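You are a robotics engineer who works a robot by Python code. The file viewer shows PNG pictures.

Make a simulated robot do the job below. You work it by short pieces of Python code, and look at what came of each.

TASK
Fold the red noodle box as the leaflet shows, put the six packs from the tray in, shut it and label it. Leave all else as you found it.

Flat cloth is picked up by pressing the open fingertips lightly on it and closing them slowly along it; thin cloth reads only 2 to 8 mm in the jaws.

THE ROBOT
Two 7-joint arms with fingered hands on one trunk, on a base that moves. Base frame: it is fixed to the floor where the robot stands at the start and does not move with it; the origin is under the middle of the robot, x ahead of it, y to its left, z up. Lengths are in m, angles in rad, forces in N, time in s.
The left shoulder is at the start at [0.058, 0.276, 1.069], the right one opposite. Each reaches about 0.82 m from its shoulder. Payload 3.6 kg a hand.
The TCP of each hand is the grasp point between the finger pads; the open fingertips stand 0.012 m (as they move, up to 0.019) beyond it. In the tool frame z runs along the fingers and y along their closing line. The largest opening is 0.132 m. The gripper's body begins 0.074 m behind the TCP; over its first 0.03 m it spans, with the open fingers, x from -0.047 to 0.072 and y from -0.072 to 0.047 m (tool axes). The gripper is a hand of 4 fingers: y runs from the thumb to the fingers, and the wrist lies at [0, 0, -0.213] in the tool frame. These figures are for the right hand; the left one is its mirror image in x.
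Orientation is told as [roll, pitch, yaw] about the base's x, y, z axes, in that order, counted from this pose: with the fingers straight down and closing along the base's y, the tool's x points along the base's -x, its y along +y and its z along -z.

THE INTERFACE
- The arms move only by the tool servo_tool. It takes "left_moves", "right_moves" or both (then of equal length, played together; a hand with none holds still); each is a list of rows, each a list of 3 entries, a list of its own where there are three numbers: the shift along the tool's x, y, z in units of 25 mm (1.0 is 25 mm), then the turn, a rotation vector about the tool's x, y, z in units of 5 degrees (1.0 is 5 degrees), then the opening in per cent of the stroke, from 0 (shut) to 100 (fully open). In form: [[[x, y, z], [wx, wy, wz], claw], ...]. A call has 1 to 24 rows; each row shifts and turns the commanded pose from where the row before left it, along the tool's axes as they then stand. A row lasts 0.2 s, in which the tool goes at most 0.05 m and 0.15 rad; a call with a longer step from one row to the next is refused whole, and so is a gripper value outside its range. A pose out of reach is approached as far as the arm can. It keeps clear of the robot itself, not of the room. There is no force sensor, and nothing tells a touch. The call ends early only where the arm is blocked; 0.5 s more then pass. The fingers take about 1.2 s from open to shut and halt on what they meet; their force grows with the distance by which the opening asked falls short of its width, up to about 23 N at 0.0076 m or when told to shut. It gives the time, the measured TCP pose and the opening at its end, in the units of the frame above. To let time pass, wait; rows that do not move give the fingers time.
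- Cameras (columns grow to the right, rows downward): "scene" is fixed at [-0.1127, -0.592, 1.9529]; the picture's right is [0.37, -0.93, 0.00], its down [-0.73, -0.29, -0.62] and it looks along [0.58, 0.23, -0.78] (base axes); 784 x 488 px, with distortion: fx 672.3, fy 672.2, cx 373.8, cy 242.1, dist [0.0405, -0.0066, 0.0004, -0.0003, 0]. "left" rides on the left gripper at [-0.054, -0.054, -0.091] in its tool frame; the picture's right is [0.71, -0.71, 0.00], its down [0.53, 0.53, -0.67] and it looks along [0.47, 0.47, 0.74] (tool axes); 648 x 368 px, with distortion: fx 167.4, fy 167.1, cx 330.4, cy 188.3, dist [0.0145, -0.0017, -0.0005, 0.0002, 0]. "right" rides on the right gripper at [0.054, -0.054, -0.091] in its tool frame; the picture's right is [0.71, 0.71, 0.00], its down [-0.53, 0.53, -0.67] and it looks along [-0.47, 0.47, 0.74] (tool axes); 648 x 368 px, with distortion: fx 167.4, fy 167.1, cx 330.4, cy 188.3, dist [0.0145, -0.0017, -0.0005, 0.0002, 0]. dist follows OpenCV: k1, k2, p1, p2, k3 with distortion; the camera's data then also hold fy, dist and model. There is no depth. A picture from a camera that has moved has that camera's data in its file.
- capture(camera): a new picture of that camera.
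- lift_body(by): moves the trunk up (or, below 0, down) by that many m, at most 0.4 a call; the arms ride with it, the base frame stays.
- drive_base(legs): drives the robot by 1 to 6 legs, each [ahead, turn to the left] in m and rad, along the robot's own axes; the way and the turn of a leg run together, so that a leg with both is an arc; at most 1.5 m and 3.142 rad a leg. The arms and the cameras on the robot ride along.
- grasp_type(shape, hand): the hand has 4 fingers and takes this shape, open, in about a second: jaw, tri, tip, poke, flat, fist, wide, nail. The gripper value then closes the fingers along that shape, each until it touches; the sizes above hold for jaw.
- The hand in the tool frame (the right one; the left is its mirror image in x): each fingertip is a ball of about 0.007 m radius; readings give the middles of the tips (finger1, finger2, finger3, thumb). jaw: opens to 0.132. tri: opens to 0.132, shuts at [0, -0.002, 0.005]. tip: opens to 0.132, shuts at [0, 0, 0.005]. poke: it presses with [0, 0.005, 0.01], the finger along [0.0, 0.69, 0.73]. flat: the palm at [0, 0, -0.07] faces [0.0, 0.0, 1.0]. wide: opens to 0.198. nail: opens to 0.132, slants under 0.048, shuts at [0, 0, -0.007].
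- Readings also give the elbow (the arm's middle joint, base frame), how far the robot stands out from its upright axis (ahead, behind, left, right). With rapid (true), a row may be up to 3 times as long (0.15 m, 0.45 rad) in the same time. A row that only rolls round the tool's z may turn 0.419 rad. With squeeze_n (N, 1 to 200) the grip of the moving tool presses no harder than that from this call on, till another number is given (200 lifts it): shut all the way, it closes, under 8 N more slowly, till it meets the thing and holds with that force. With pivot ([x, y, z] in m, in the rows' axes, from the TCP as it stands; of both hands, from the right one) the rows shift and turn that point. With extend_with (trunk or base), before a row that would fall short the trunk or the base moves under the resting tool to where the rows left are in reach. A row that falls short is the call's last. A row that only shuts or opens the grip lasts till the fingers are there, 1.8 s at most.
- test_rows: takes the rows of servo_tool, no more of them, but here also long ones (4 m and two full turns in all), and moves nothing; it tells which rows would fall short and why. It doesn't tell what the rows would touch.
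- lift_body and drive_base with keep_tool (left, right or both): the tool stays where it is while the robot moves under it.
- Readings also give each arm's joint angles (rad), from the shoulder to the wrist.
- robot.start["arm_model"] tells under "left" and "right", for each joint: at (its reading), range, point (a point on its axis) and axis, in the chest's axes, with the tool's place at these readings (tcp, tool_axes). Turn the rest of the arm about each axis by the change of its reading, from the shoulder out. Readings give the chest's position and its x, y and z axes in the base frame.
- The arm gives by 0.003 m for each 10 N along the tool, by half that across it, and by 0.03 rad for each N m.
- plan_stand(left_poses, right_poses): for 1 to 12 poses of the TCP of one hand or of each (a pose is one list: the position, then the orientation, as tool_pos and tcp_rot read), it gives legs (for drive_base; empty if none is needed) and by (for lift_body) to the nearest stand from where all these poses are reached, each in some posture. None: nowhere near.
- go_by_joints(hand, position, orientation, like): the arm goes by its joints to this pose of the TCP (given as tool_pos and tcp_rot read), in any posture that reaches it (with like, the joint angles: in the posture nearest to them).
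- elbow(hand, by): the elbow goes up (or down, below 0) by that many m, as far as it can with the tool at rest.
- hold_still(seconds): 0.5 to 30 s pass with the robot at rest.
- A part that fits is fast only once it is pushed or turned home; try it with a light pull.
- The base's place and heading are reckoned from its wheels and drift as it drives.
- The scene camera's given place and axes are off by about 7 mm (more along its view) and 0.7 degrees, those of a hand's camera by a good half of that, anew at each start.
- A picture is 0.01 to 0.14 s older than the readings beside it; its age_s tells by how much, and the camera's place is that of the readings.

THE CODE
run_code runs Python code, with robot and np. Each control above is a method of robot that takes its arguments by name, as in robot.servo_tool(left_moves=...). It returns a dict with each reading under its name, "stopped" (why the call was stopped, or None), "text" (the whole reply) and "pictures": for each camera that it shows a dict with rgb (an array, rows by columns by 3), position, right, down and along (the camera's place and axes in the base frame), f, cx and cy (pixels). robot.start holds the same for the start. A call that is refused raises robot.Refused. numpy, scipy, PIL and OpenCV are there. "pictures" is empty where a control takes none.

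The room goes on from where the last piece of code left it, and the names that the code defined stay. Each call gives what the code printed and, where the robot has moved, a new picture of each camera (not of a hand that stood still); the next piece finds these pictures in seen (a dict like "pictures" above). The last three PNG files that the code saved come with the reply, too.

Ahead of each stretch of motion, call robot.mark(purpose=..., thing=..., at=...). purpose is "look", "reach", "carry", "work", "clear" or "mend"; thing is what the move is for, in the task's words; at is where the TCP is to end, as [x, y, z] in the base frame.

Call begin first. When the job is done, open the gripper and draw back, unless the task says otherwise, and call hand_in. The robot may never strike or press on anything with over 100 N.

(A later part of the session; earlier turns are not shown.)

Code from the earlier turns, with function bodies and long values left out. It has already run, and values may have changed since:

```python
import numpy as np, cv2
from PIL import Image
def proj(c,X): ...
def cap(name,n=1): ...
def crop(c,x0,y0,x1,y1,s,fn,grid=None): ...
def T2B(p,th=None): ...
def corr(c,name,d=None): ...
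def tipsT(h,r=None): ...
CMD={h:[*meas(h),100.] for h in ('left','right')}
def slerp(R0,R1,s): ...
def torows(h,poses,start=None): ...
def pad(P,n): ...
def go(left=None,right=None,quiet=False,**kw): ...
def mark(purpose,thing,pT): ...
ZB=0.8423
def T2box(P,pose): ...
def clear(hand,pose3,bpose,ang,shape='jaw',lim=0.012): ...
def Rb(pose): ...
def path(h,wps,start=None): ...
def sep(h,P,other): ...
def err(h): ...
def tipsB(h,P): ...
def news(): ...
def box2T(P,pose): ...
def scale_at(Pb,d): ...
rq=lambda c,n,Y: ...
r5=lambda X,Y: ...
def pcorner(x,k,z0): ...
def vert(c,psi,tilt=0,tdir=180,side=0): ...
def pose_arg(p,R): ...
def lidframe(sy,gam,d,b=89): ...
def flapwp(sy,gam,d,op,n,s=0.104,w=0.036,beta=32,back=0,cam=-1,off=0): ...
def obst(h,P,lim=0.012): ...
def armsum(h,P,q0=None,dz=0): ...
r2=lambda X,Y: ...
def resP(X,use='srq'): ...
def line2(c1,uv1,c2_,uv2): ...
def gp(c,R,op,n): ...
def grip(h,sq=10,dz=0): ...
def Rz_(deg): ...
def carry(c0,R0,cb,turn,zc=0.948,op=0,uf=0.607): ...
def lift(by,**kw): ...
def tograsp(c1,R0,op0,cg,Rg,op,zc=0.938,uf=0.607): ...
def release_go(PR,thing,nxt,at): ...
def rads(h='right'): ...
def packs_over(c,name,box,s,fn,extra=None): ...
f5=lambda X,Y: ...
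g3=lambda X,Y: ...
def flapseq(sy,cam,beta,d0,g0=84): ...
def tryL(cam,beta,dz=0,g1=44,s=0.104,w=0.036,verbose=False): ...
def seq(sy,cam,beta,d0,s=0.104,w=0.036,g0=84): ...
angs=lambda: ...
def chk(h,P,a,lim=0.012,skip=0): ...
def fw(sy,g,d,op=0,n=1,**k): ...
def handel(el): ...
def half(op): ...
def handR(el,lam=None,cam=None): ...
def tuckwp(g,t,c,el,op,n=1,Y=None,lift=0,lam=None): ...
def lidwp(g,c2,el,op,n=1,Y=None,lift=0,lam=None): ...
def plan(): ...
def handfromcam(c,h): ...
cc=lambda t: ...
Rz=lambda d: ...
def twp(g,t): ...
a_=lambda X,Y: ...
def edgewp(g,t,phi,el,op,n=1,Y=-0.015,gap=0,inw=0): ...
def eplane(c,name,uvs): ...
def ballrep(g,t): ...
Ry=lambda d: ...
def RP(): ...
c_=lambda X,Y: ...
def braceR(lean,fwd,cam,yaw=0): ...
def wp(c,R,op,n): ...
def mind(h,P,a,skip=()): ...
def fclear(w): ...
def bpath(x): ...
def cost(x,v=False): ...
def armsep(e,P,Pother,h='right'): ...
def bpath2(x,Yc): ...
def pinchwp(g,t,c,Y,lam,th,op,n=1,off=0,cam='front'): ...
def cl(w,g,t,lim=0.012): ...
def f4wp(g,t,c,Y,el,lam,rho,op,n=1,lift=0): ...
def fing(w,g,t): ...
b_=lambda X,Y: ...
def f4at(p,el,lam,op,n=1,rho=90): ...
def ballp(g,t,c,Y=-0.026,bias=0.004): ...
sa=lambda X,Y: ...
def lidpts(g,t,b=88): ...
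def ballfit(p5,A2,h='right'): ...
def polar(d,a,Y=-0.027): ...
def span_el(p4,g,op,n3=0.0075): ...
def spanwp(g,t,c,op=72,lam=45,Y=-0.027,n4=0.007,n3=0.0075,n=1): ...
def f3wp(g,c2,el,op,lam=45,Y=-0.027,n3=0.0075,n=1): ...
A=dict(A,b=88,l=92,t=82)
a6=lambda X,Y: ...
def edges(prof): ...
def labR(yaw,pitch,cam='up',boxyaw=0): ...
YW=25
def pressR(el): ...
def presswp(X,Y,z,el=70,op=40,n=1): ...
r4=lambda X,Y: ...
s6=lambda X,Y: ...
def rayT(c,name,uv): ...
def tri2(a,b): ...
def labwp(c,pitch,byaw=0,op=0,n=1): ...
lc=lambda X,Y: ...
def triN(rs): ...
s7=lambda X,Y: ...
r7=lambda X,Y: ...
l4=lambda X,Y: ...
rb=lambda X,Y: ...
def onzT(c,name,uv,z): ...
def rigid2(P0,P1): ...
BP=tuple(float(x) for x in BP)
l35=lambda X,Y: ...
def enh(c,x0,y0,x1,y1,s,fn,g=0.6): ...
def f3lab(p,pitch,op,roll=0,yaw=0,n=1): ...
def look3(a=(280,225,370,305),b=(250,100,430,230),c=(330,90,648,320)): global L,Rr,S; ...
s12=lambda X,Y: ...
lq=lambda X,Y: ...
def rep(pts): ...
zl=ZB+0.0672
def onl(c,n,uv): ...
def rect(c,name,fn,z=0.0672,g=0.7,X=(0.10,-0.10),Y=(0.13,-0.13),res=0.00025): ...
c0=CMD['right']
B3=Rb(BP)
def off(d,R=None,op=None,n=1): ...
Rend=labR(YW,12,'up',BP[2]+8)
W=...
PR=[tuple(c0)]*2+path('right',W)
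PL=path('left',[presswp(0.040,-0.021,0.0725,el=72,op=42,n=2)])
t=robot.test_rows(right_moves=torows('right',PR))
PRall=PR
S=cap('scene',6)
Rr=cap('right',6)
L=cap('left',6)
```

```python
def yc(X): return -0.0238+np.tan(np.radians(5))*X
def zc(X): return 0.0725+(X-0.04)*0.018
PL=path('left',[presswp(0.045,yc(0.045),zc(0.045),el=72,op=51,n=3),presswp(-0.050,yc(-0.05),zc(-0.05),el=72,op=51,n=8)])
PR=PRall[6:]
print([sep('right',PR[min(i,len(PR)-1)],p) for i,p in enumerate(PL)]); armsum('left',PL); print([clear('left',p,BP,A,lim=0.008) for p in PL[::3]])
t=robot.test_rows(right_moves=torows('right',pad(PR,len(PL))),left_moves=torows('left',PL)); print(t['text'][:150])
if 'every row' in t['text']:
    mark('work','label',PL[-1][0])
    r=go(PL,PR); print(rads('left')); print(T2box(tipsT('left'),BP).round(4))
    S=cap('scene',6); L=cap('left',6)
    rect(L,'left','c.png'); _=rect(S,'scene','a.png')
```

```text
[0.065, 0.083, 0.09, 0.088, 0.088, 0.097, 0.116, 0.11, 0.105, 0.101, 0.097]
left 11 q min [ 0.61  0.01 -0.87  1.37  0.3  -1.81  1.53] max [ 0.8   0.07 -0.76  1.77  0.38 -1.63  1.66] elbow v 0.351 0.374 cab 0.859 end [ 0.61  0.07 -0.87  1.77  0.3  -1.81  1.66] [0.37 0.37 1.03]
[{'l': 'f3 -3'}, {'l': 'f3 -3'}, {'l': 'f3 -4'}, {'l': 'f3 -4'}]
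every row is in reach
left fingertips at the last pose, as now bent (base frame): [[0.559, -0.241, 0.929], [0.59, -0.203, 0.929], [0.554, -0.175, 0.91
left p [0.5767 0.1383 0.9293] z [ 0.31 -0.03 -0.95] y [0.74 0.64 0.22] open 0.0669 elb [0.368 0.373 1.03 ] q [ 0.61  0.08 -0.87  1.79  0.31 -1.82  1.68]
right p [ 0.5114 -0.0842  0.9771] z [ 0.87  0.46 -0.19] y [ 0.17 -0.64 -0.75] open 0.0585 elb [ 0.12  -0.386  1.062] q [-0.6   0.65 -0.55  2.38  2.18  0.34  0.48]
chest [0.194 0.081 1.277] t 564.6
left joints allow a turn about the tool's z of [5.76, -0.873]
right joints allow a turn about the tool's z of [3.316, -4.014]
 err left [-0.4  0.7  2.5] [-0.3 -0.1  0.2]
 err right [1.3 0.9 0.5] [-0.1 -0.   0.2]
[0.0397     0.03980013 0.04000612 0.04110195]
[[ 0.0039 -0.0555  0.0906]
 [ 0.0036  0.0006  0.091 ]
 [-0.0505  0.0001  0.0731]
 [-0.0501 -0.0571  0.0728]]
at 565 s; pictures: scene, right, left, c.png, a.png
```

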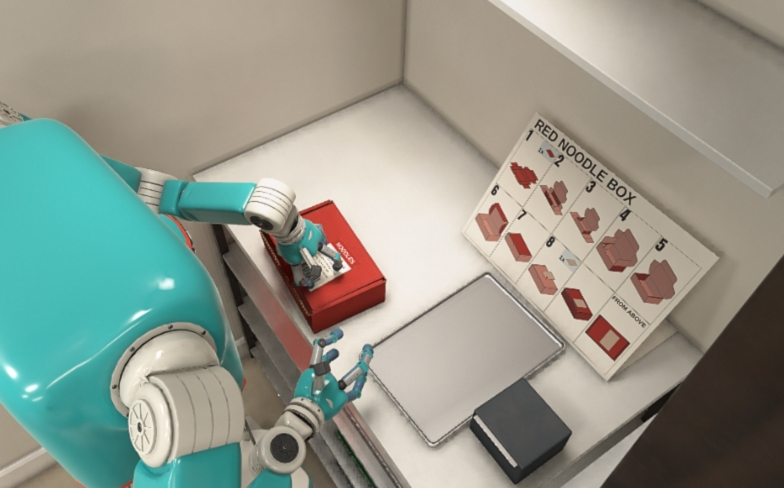

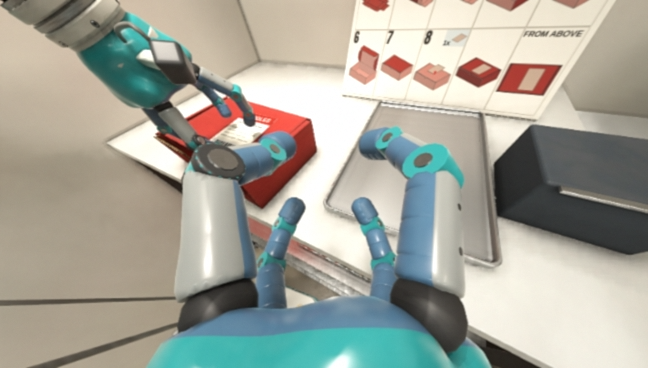

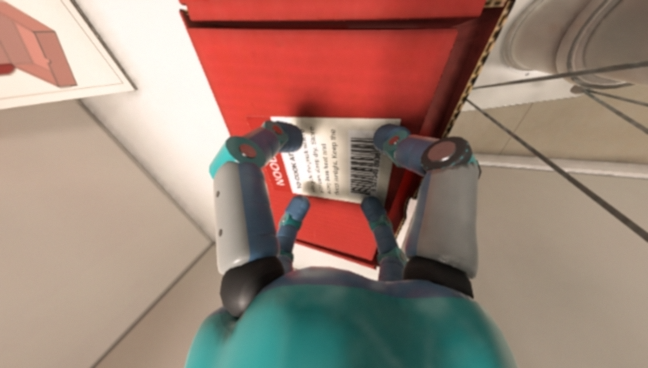

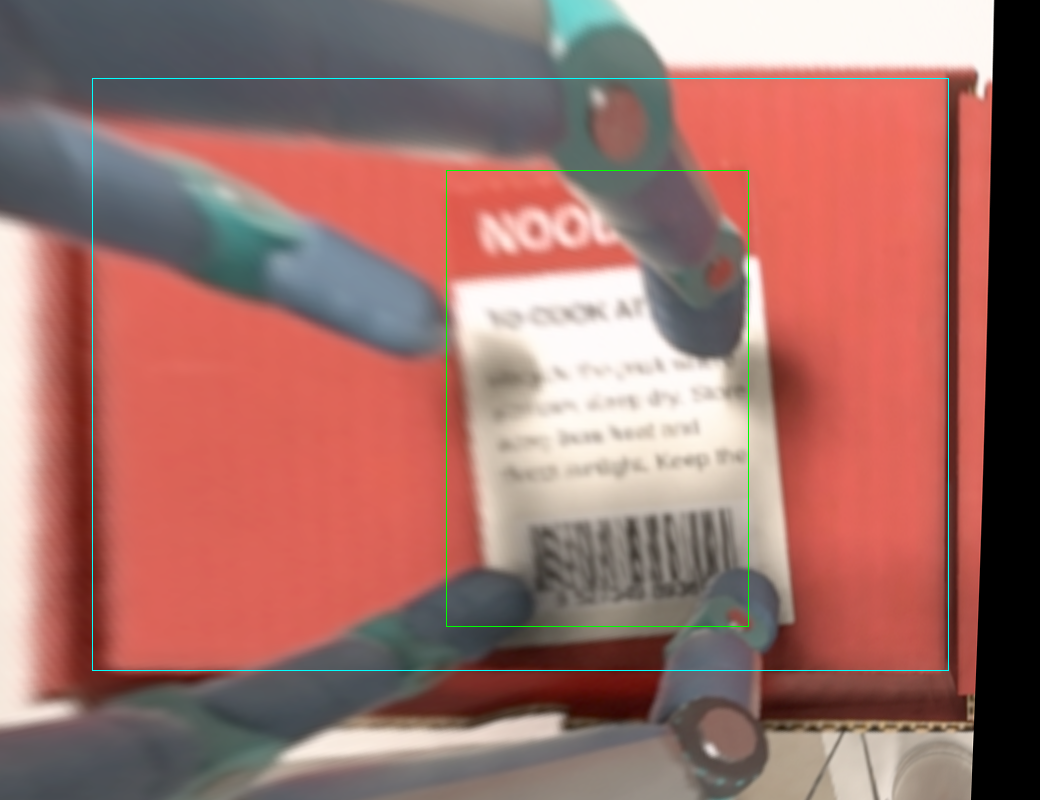

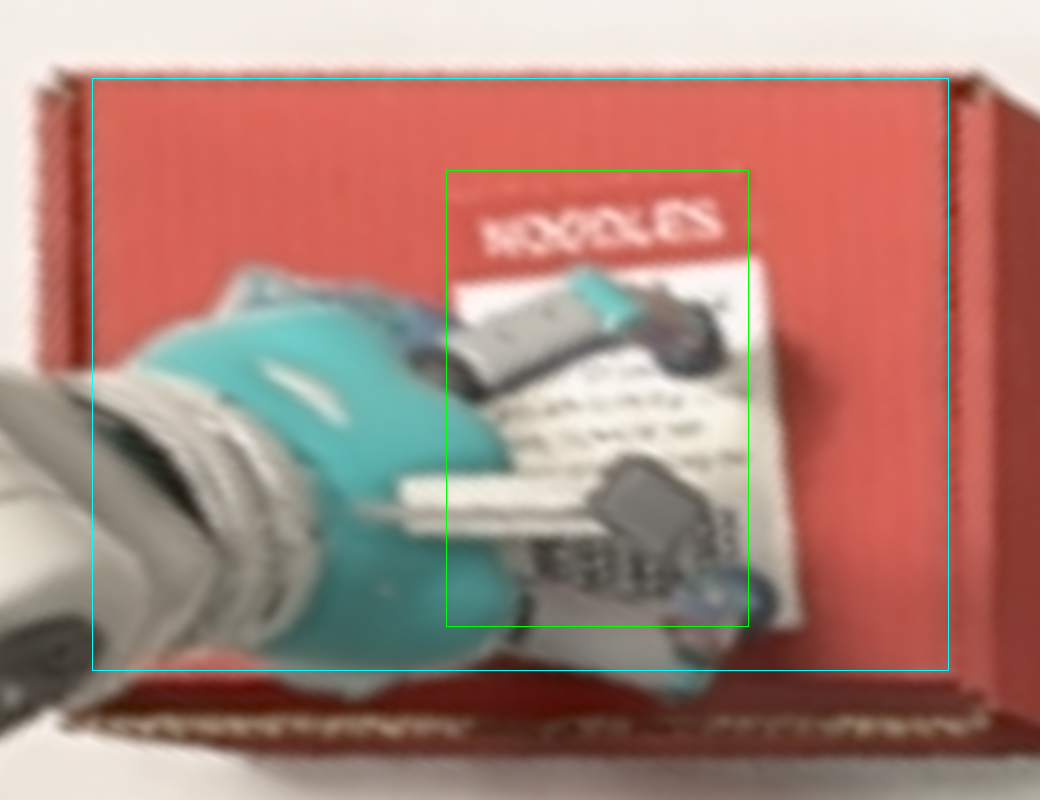

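```python
PL=path('left',[presswp(-0.051,yc(-0.05)+0.029,zc(-0.05)-0.001,el=72,op=51,n=4)])
mark('work','label',PL[-1][0])
r=go(PL,None); print(rads('left')); print(T2box(tipsT('left'),BP).round(4))
S=cap('scene',6); L=cap('left',6)
rect(L,'left','c.png'); _=rect(S,'scene','a.png')
```

```text
left p [0.5769 0.1643 0.9289] z [ 0.3  -0.04 -0.95] y [0.74 0.64 0.21] open 0.069 elb [0.363 0.395 1.03 ] q [ 0.58  0.14 -0.84  1.84  0.34 -1.82  1.64]
right p [ 0.5105 -0.083   0.9754] z [ 0.87  0.46 -0.19] y [ 0.17 -0.63 -0.75] open 0.0585 elb [ 0.121 -0.384  1.062] q [-0.61  0.65 -0.55  2.38  2.18  0.33  0.48]
chest [0.193 0.079 1.277] t 565.9
left joints allow a turn about the tool's z of [5.76, -1.222]
 err left [-2.  -2.3  3.1] [-0.6  0.2  0.2]
[0.0397     0.03980013 0.04090049 0.04230047]
[[ 0.0016 -0.0296  0.0903]
 [ 0.0013  0.0265  0.0903]
 [-0.0532  0.0272  0.0738]
 [-0.0536 -0.032   0.0729]]
at 566 s; pictures: scene, left, c.png, a.png
```

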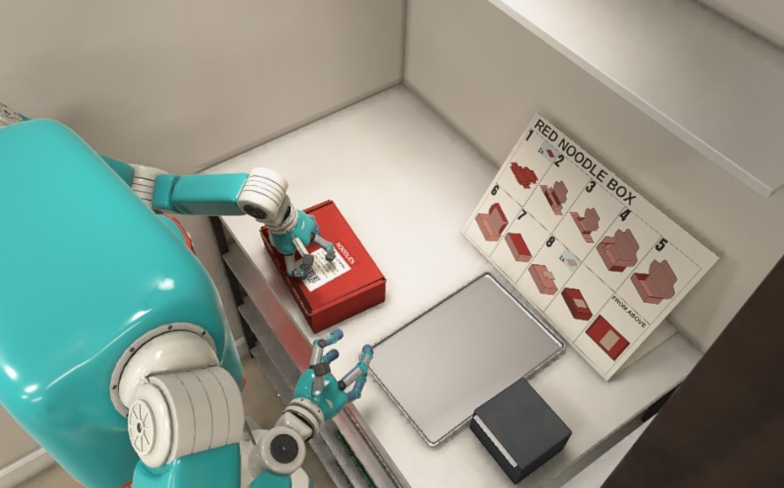

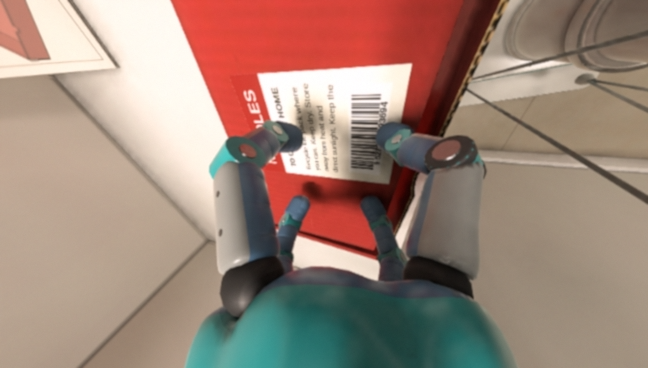

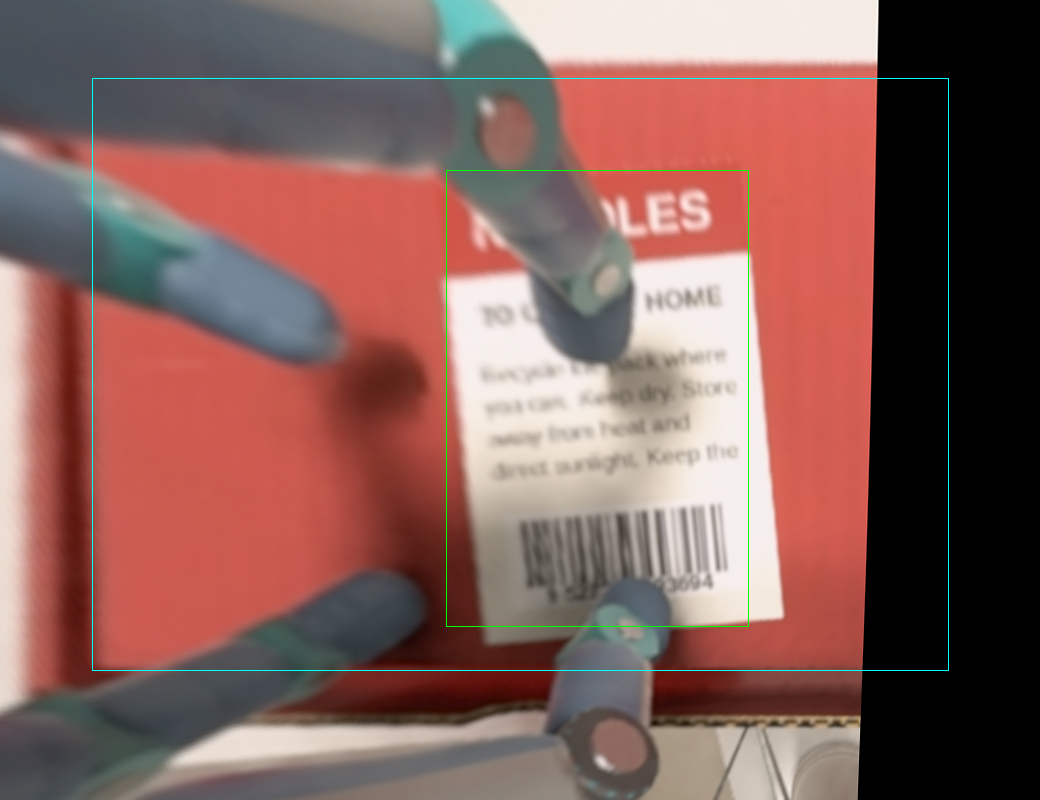

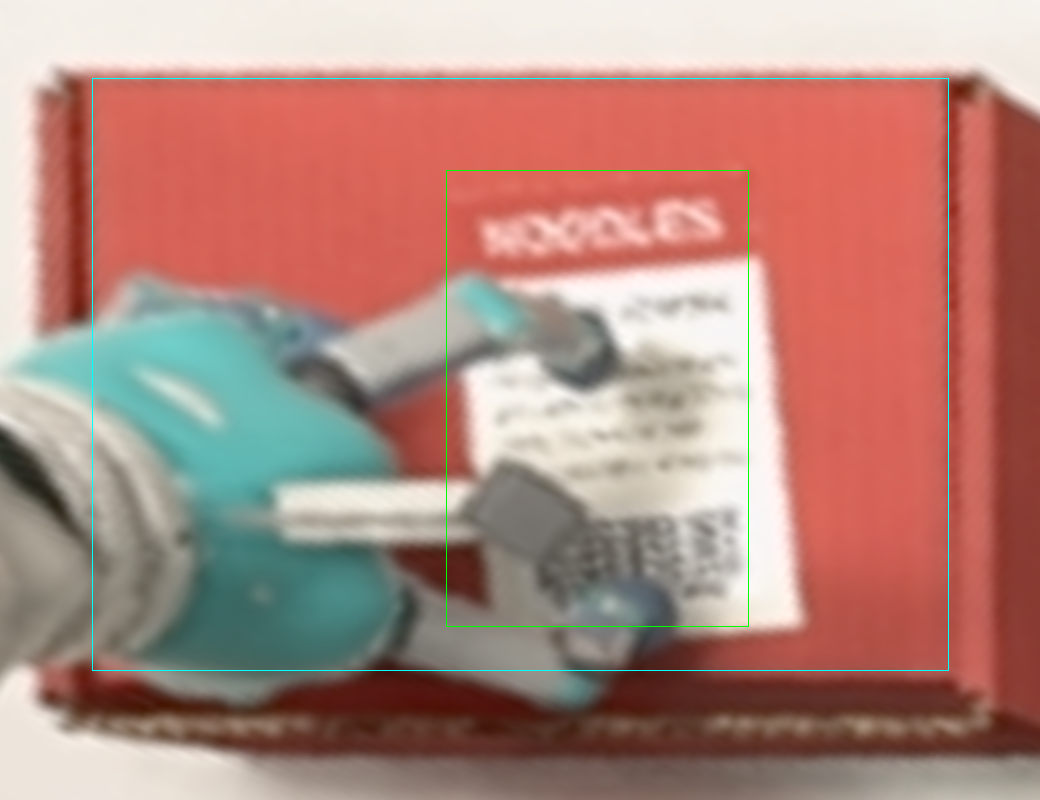

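```python
PL1=path('left',[presswp(0.048,yc(0.048)+0.031,zc(0.048),el=72,op=51,n=7)])
PL2=path('left',[presswp(0.050,0.016,0.10,el=72,op=52,n=2),presswp(0.035,0.11,0.17,el=66,op=70,n=4)],start=PL1[-1])
armsum('left',PL1+PL2); print([clear('left',p,BP,A,lim=0.02) for p in PL2])
t=robot.test_rows(left_moves=torows('left',PL1+PL2)); print(t['text'][:100])
if 'every row' in t['text']:
    mark('work','label',PL1[-1][0]); r=go(PL1,None,quiet=True); print(err('left')[0])
    mark('clear','label',PL2[-1][0]); r=go(PL2,None)
    S=cap('scene',8); L=cap('left',6); Rr=cap('right',6)
    rect(L,'left','c.png'); _=rect(S,'scene','a.png'); crop(S,240,180,410,345,6.5,'b.png')
```

```text
left 13 q min [ 0.61  0.08 -0.82  1.42  0.35 -1.81  1.42] max [ 0.82  0.32 -0.55  1.78  0.54 -1.63  1.61] elbow v 0.373 0.45 cab 0.881 end [ 0.79  0.32 -0.55  1.77  0.54 -1.81  1.42] [0.41 0.45 1.09]
[{'l': 'f3 11'}, {}, {}, {}, {}, {}]
every row is in reach
left fingertips at the last pose, as now bent (base frame): [[0.718, -0.197, 1
[-3.19766937 -0.24569006  4.01618164]
left p [0.6806 0.2674 1.0303] z [ 0.4  -0.05 -0.91] y [0.71 0.64 0.28] open 0.09 elb [0.41  0.454 1.089] q [ 0.78  0.33 -0.55  1.78  0.55 -1.81  1.42]
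right p [ 0.5096 -0.0845  0.9754] z [ 0.87  0.46 -0.19] y [ 0.17 -0.64 -0.75] open 0.0585 elb [ 0.12  -0.382  1.062] q [-0.62  0.64 -0.54  2.38  2.21  0.32  0.44]
chest [0.194 0.08  1.277] t 569.5
left joints allow a turn about the tool's z of [5.061, -2.094]
 err left [-1.   1.2 -1.9] [-0.4  0.1  0.1]
at 569 s; pictures: scene, left, c.png, a.png, b.png
```

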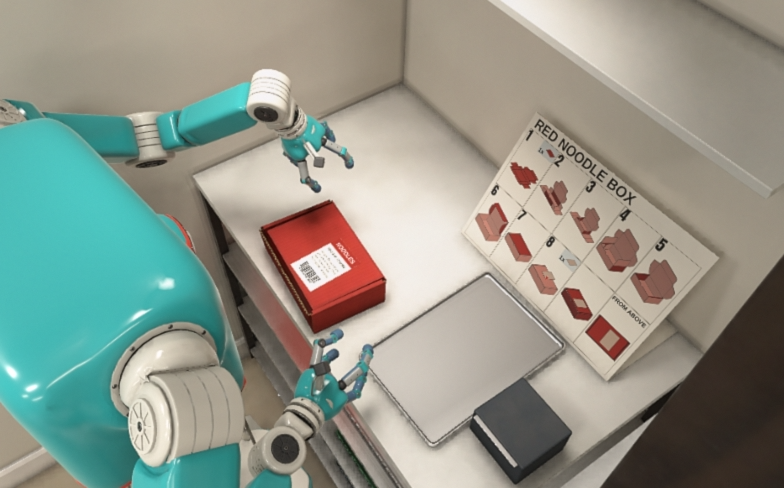

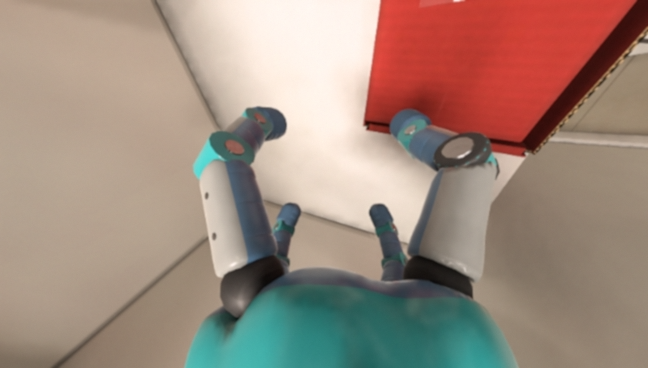

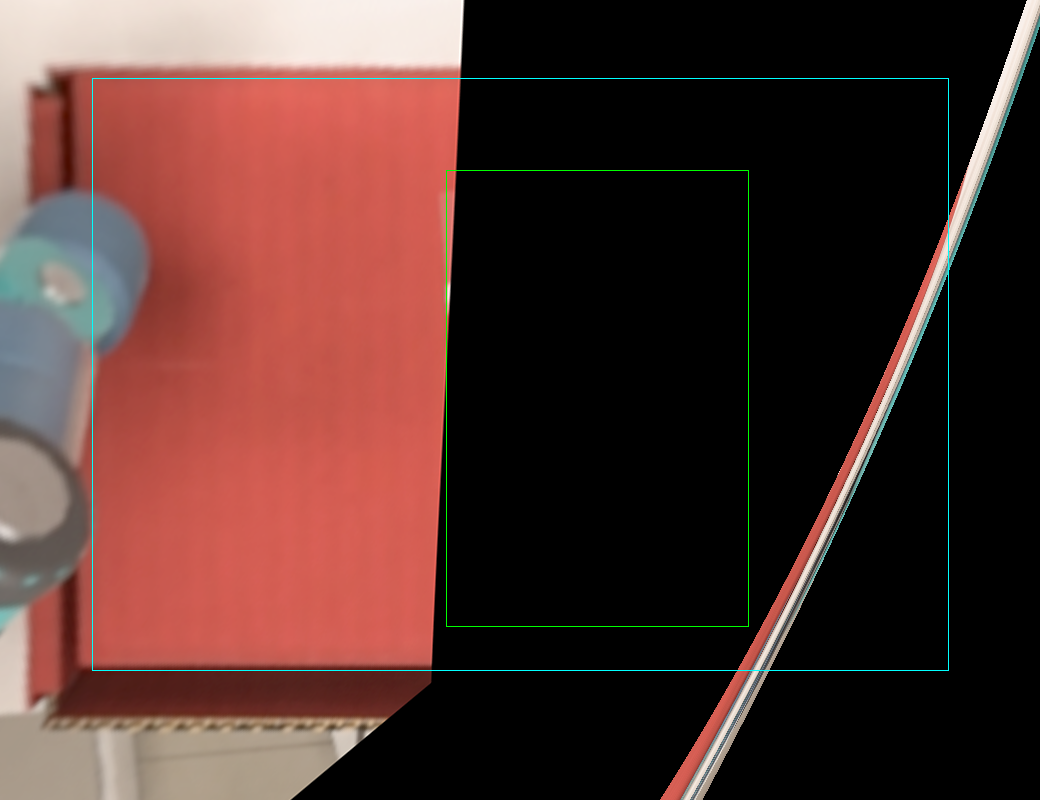

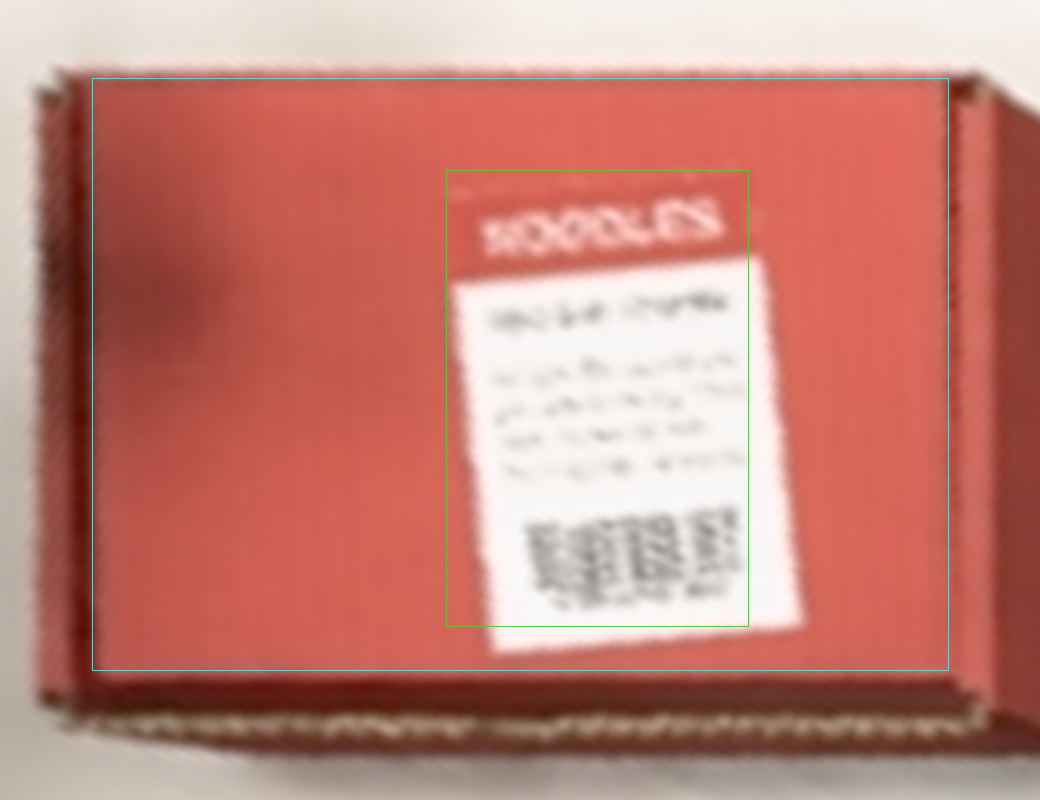

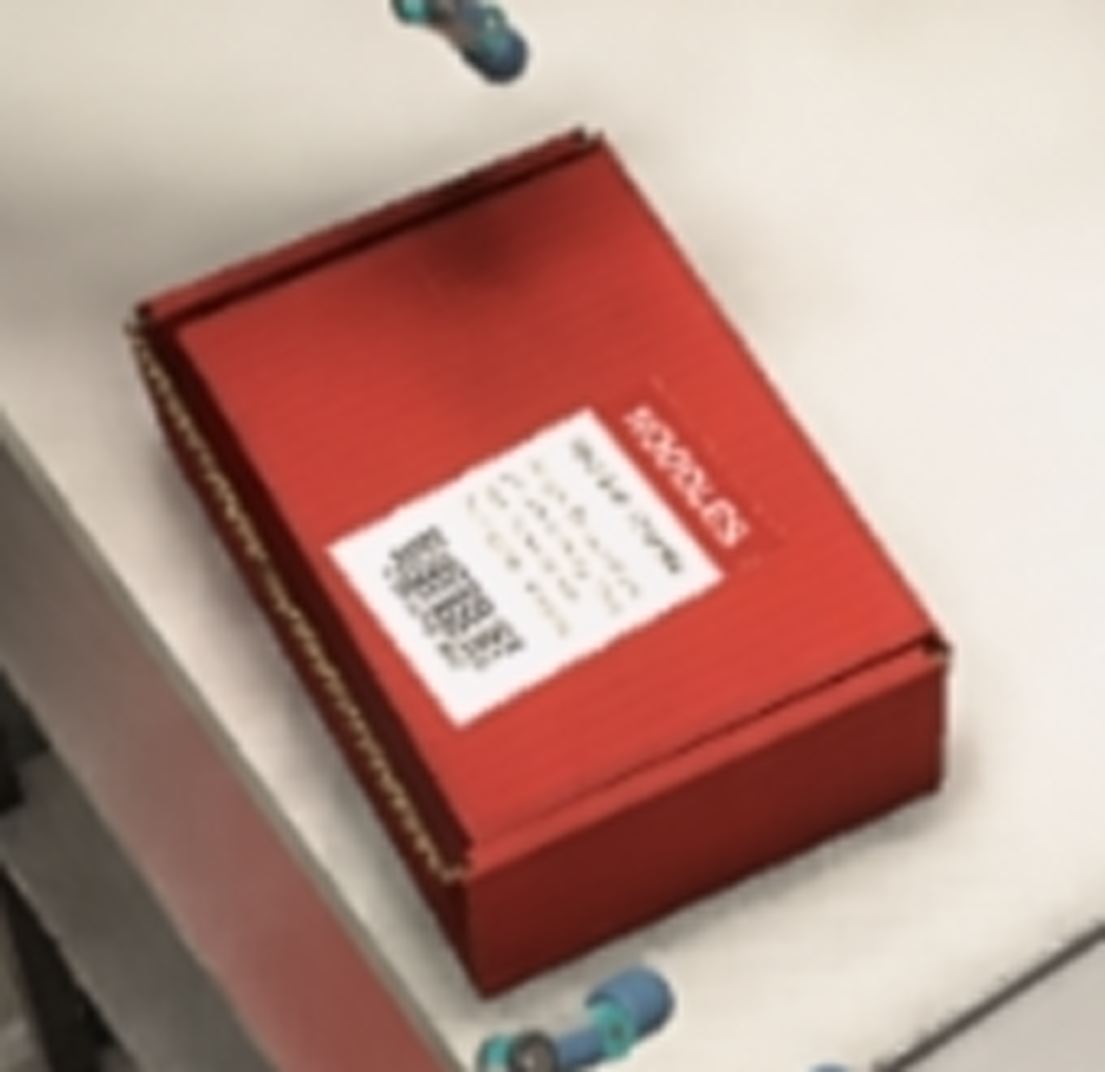

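```python
S0=robot.start['pictures']['scene']; S=cap('scene',6)
a=cv2.resize(S0['rgb'][60:488,170:784],None,fx=1.8,fy=1.8,interpolation=cv2.INTER_CUBIC); b=cv2.resize(S['rgb'][60:488,170:784],None,fx=1.8,fy=1.8,interpolation=cv2.INTER_CUBIC)
Image.fromarray(a).save('a.png'); Image.fromarray(b).save('b.png'); Image.fromarray((a//2+b//2)).save('c.png')
```

```text
at 569 s; pictures: a.png, b.png, c.png
```

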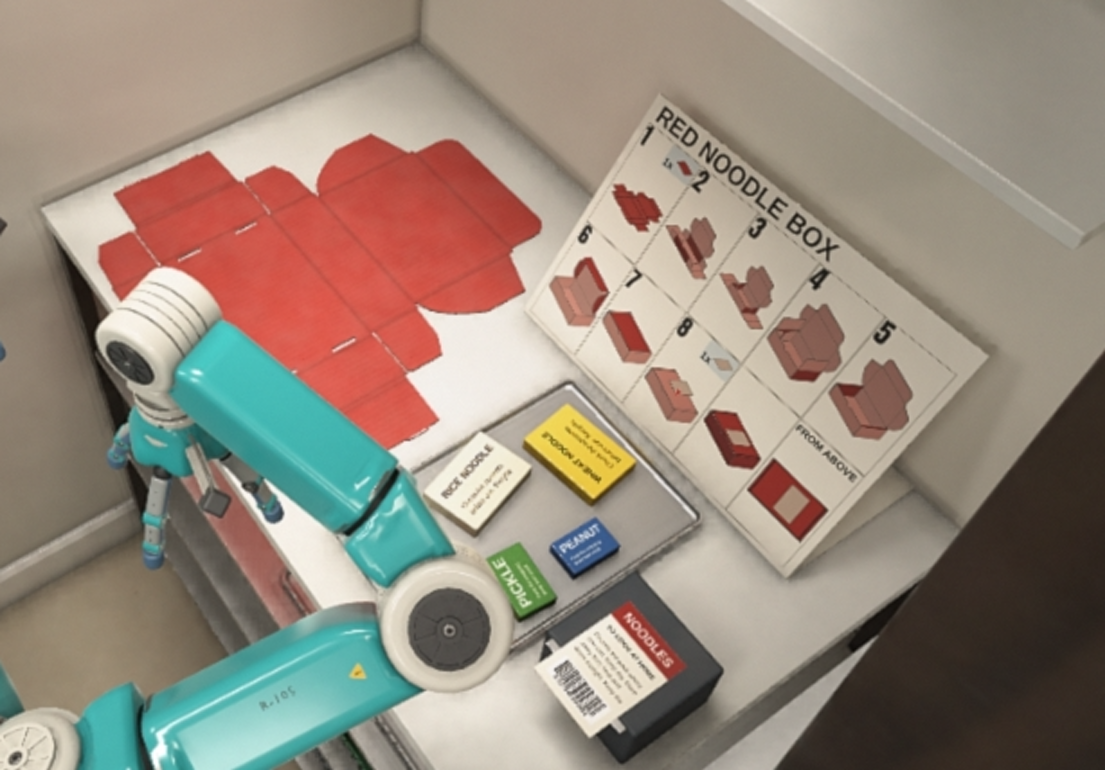

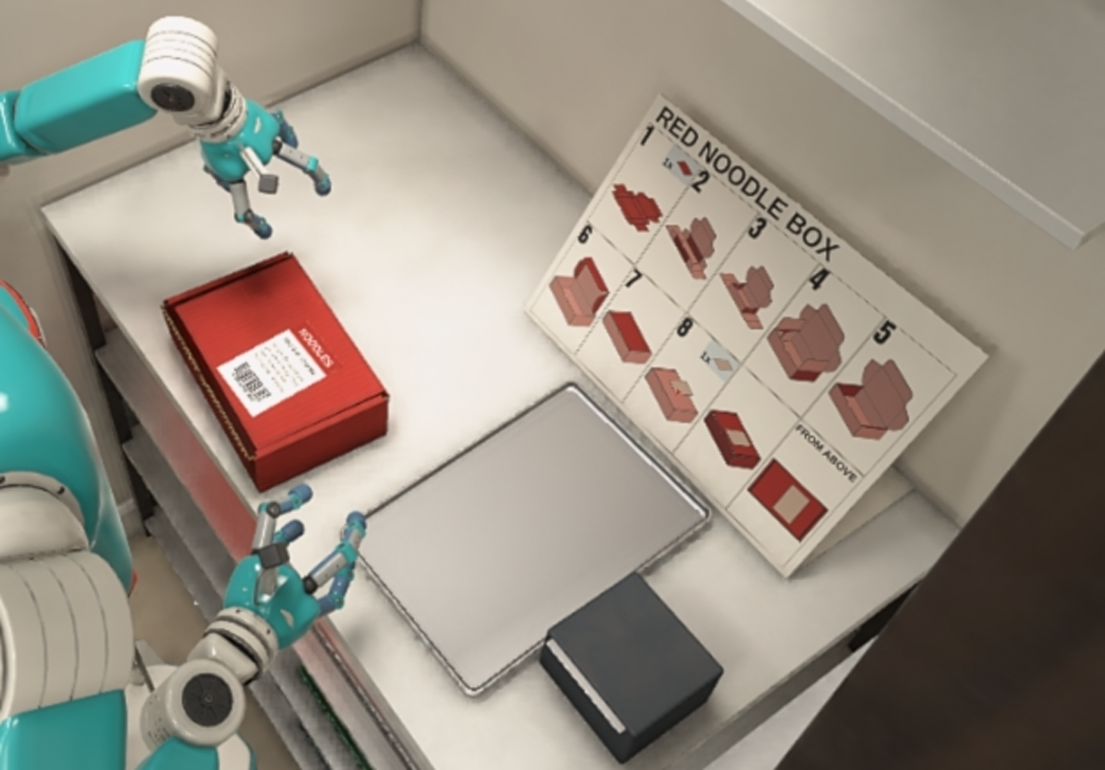

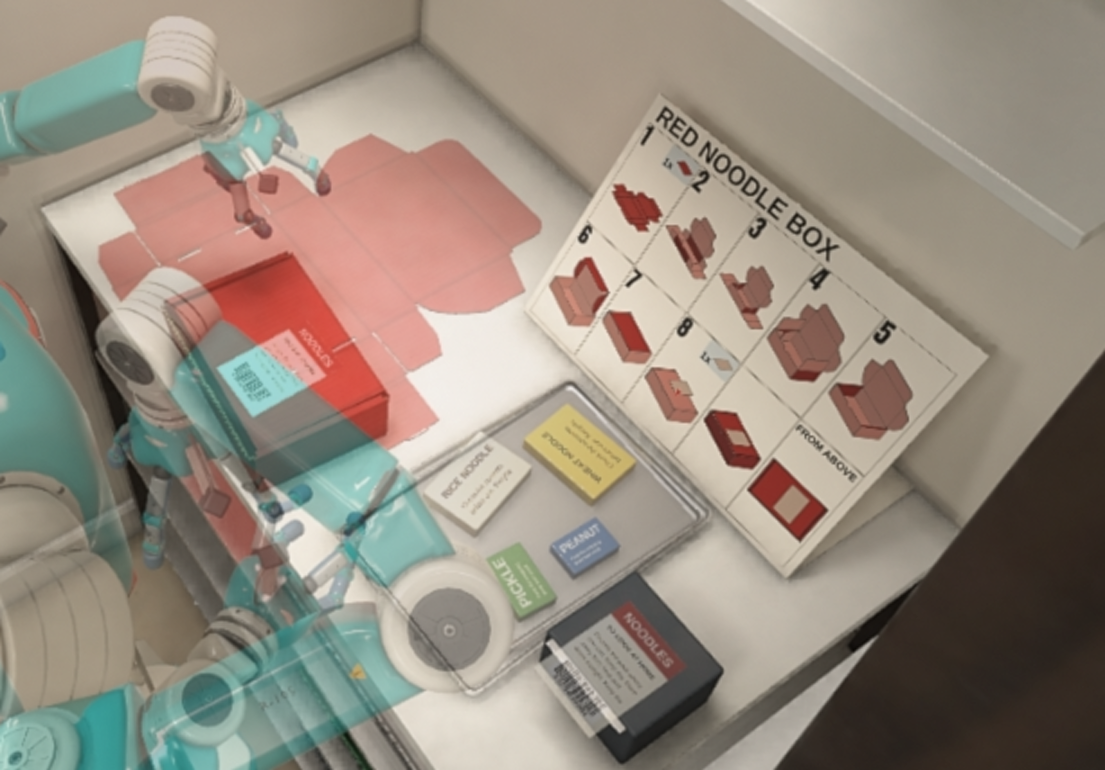

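Request:
hand_in()

```text
Handed in.
```

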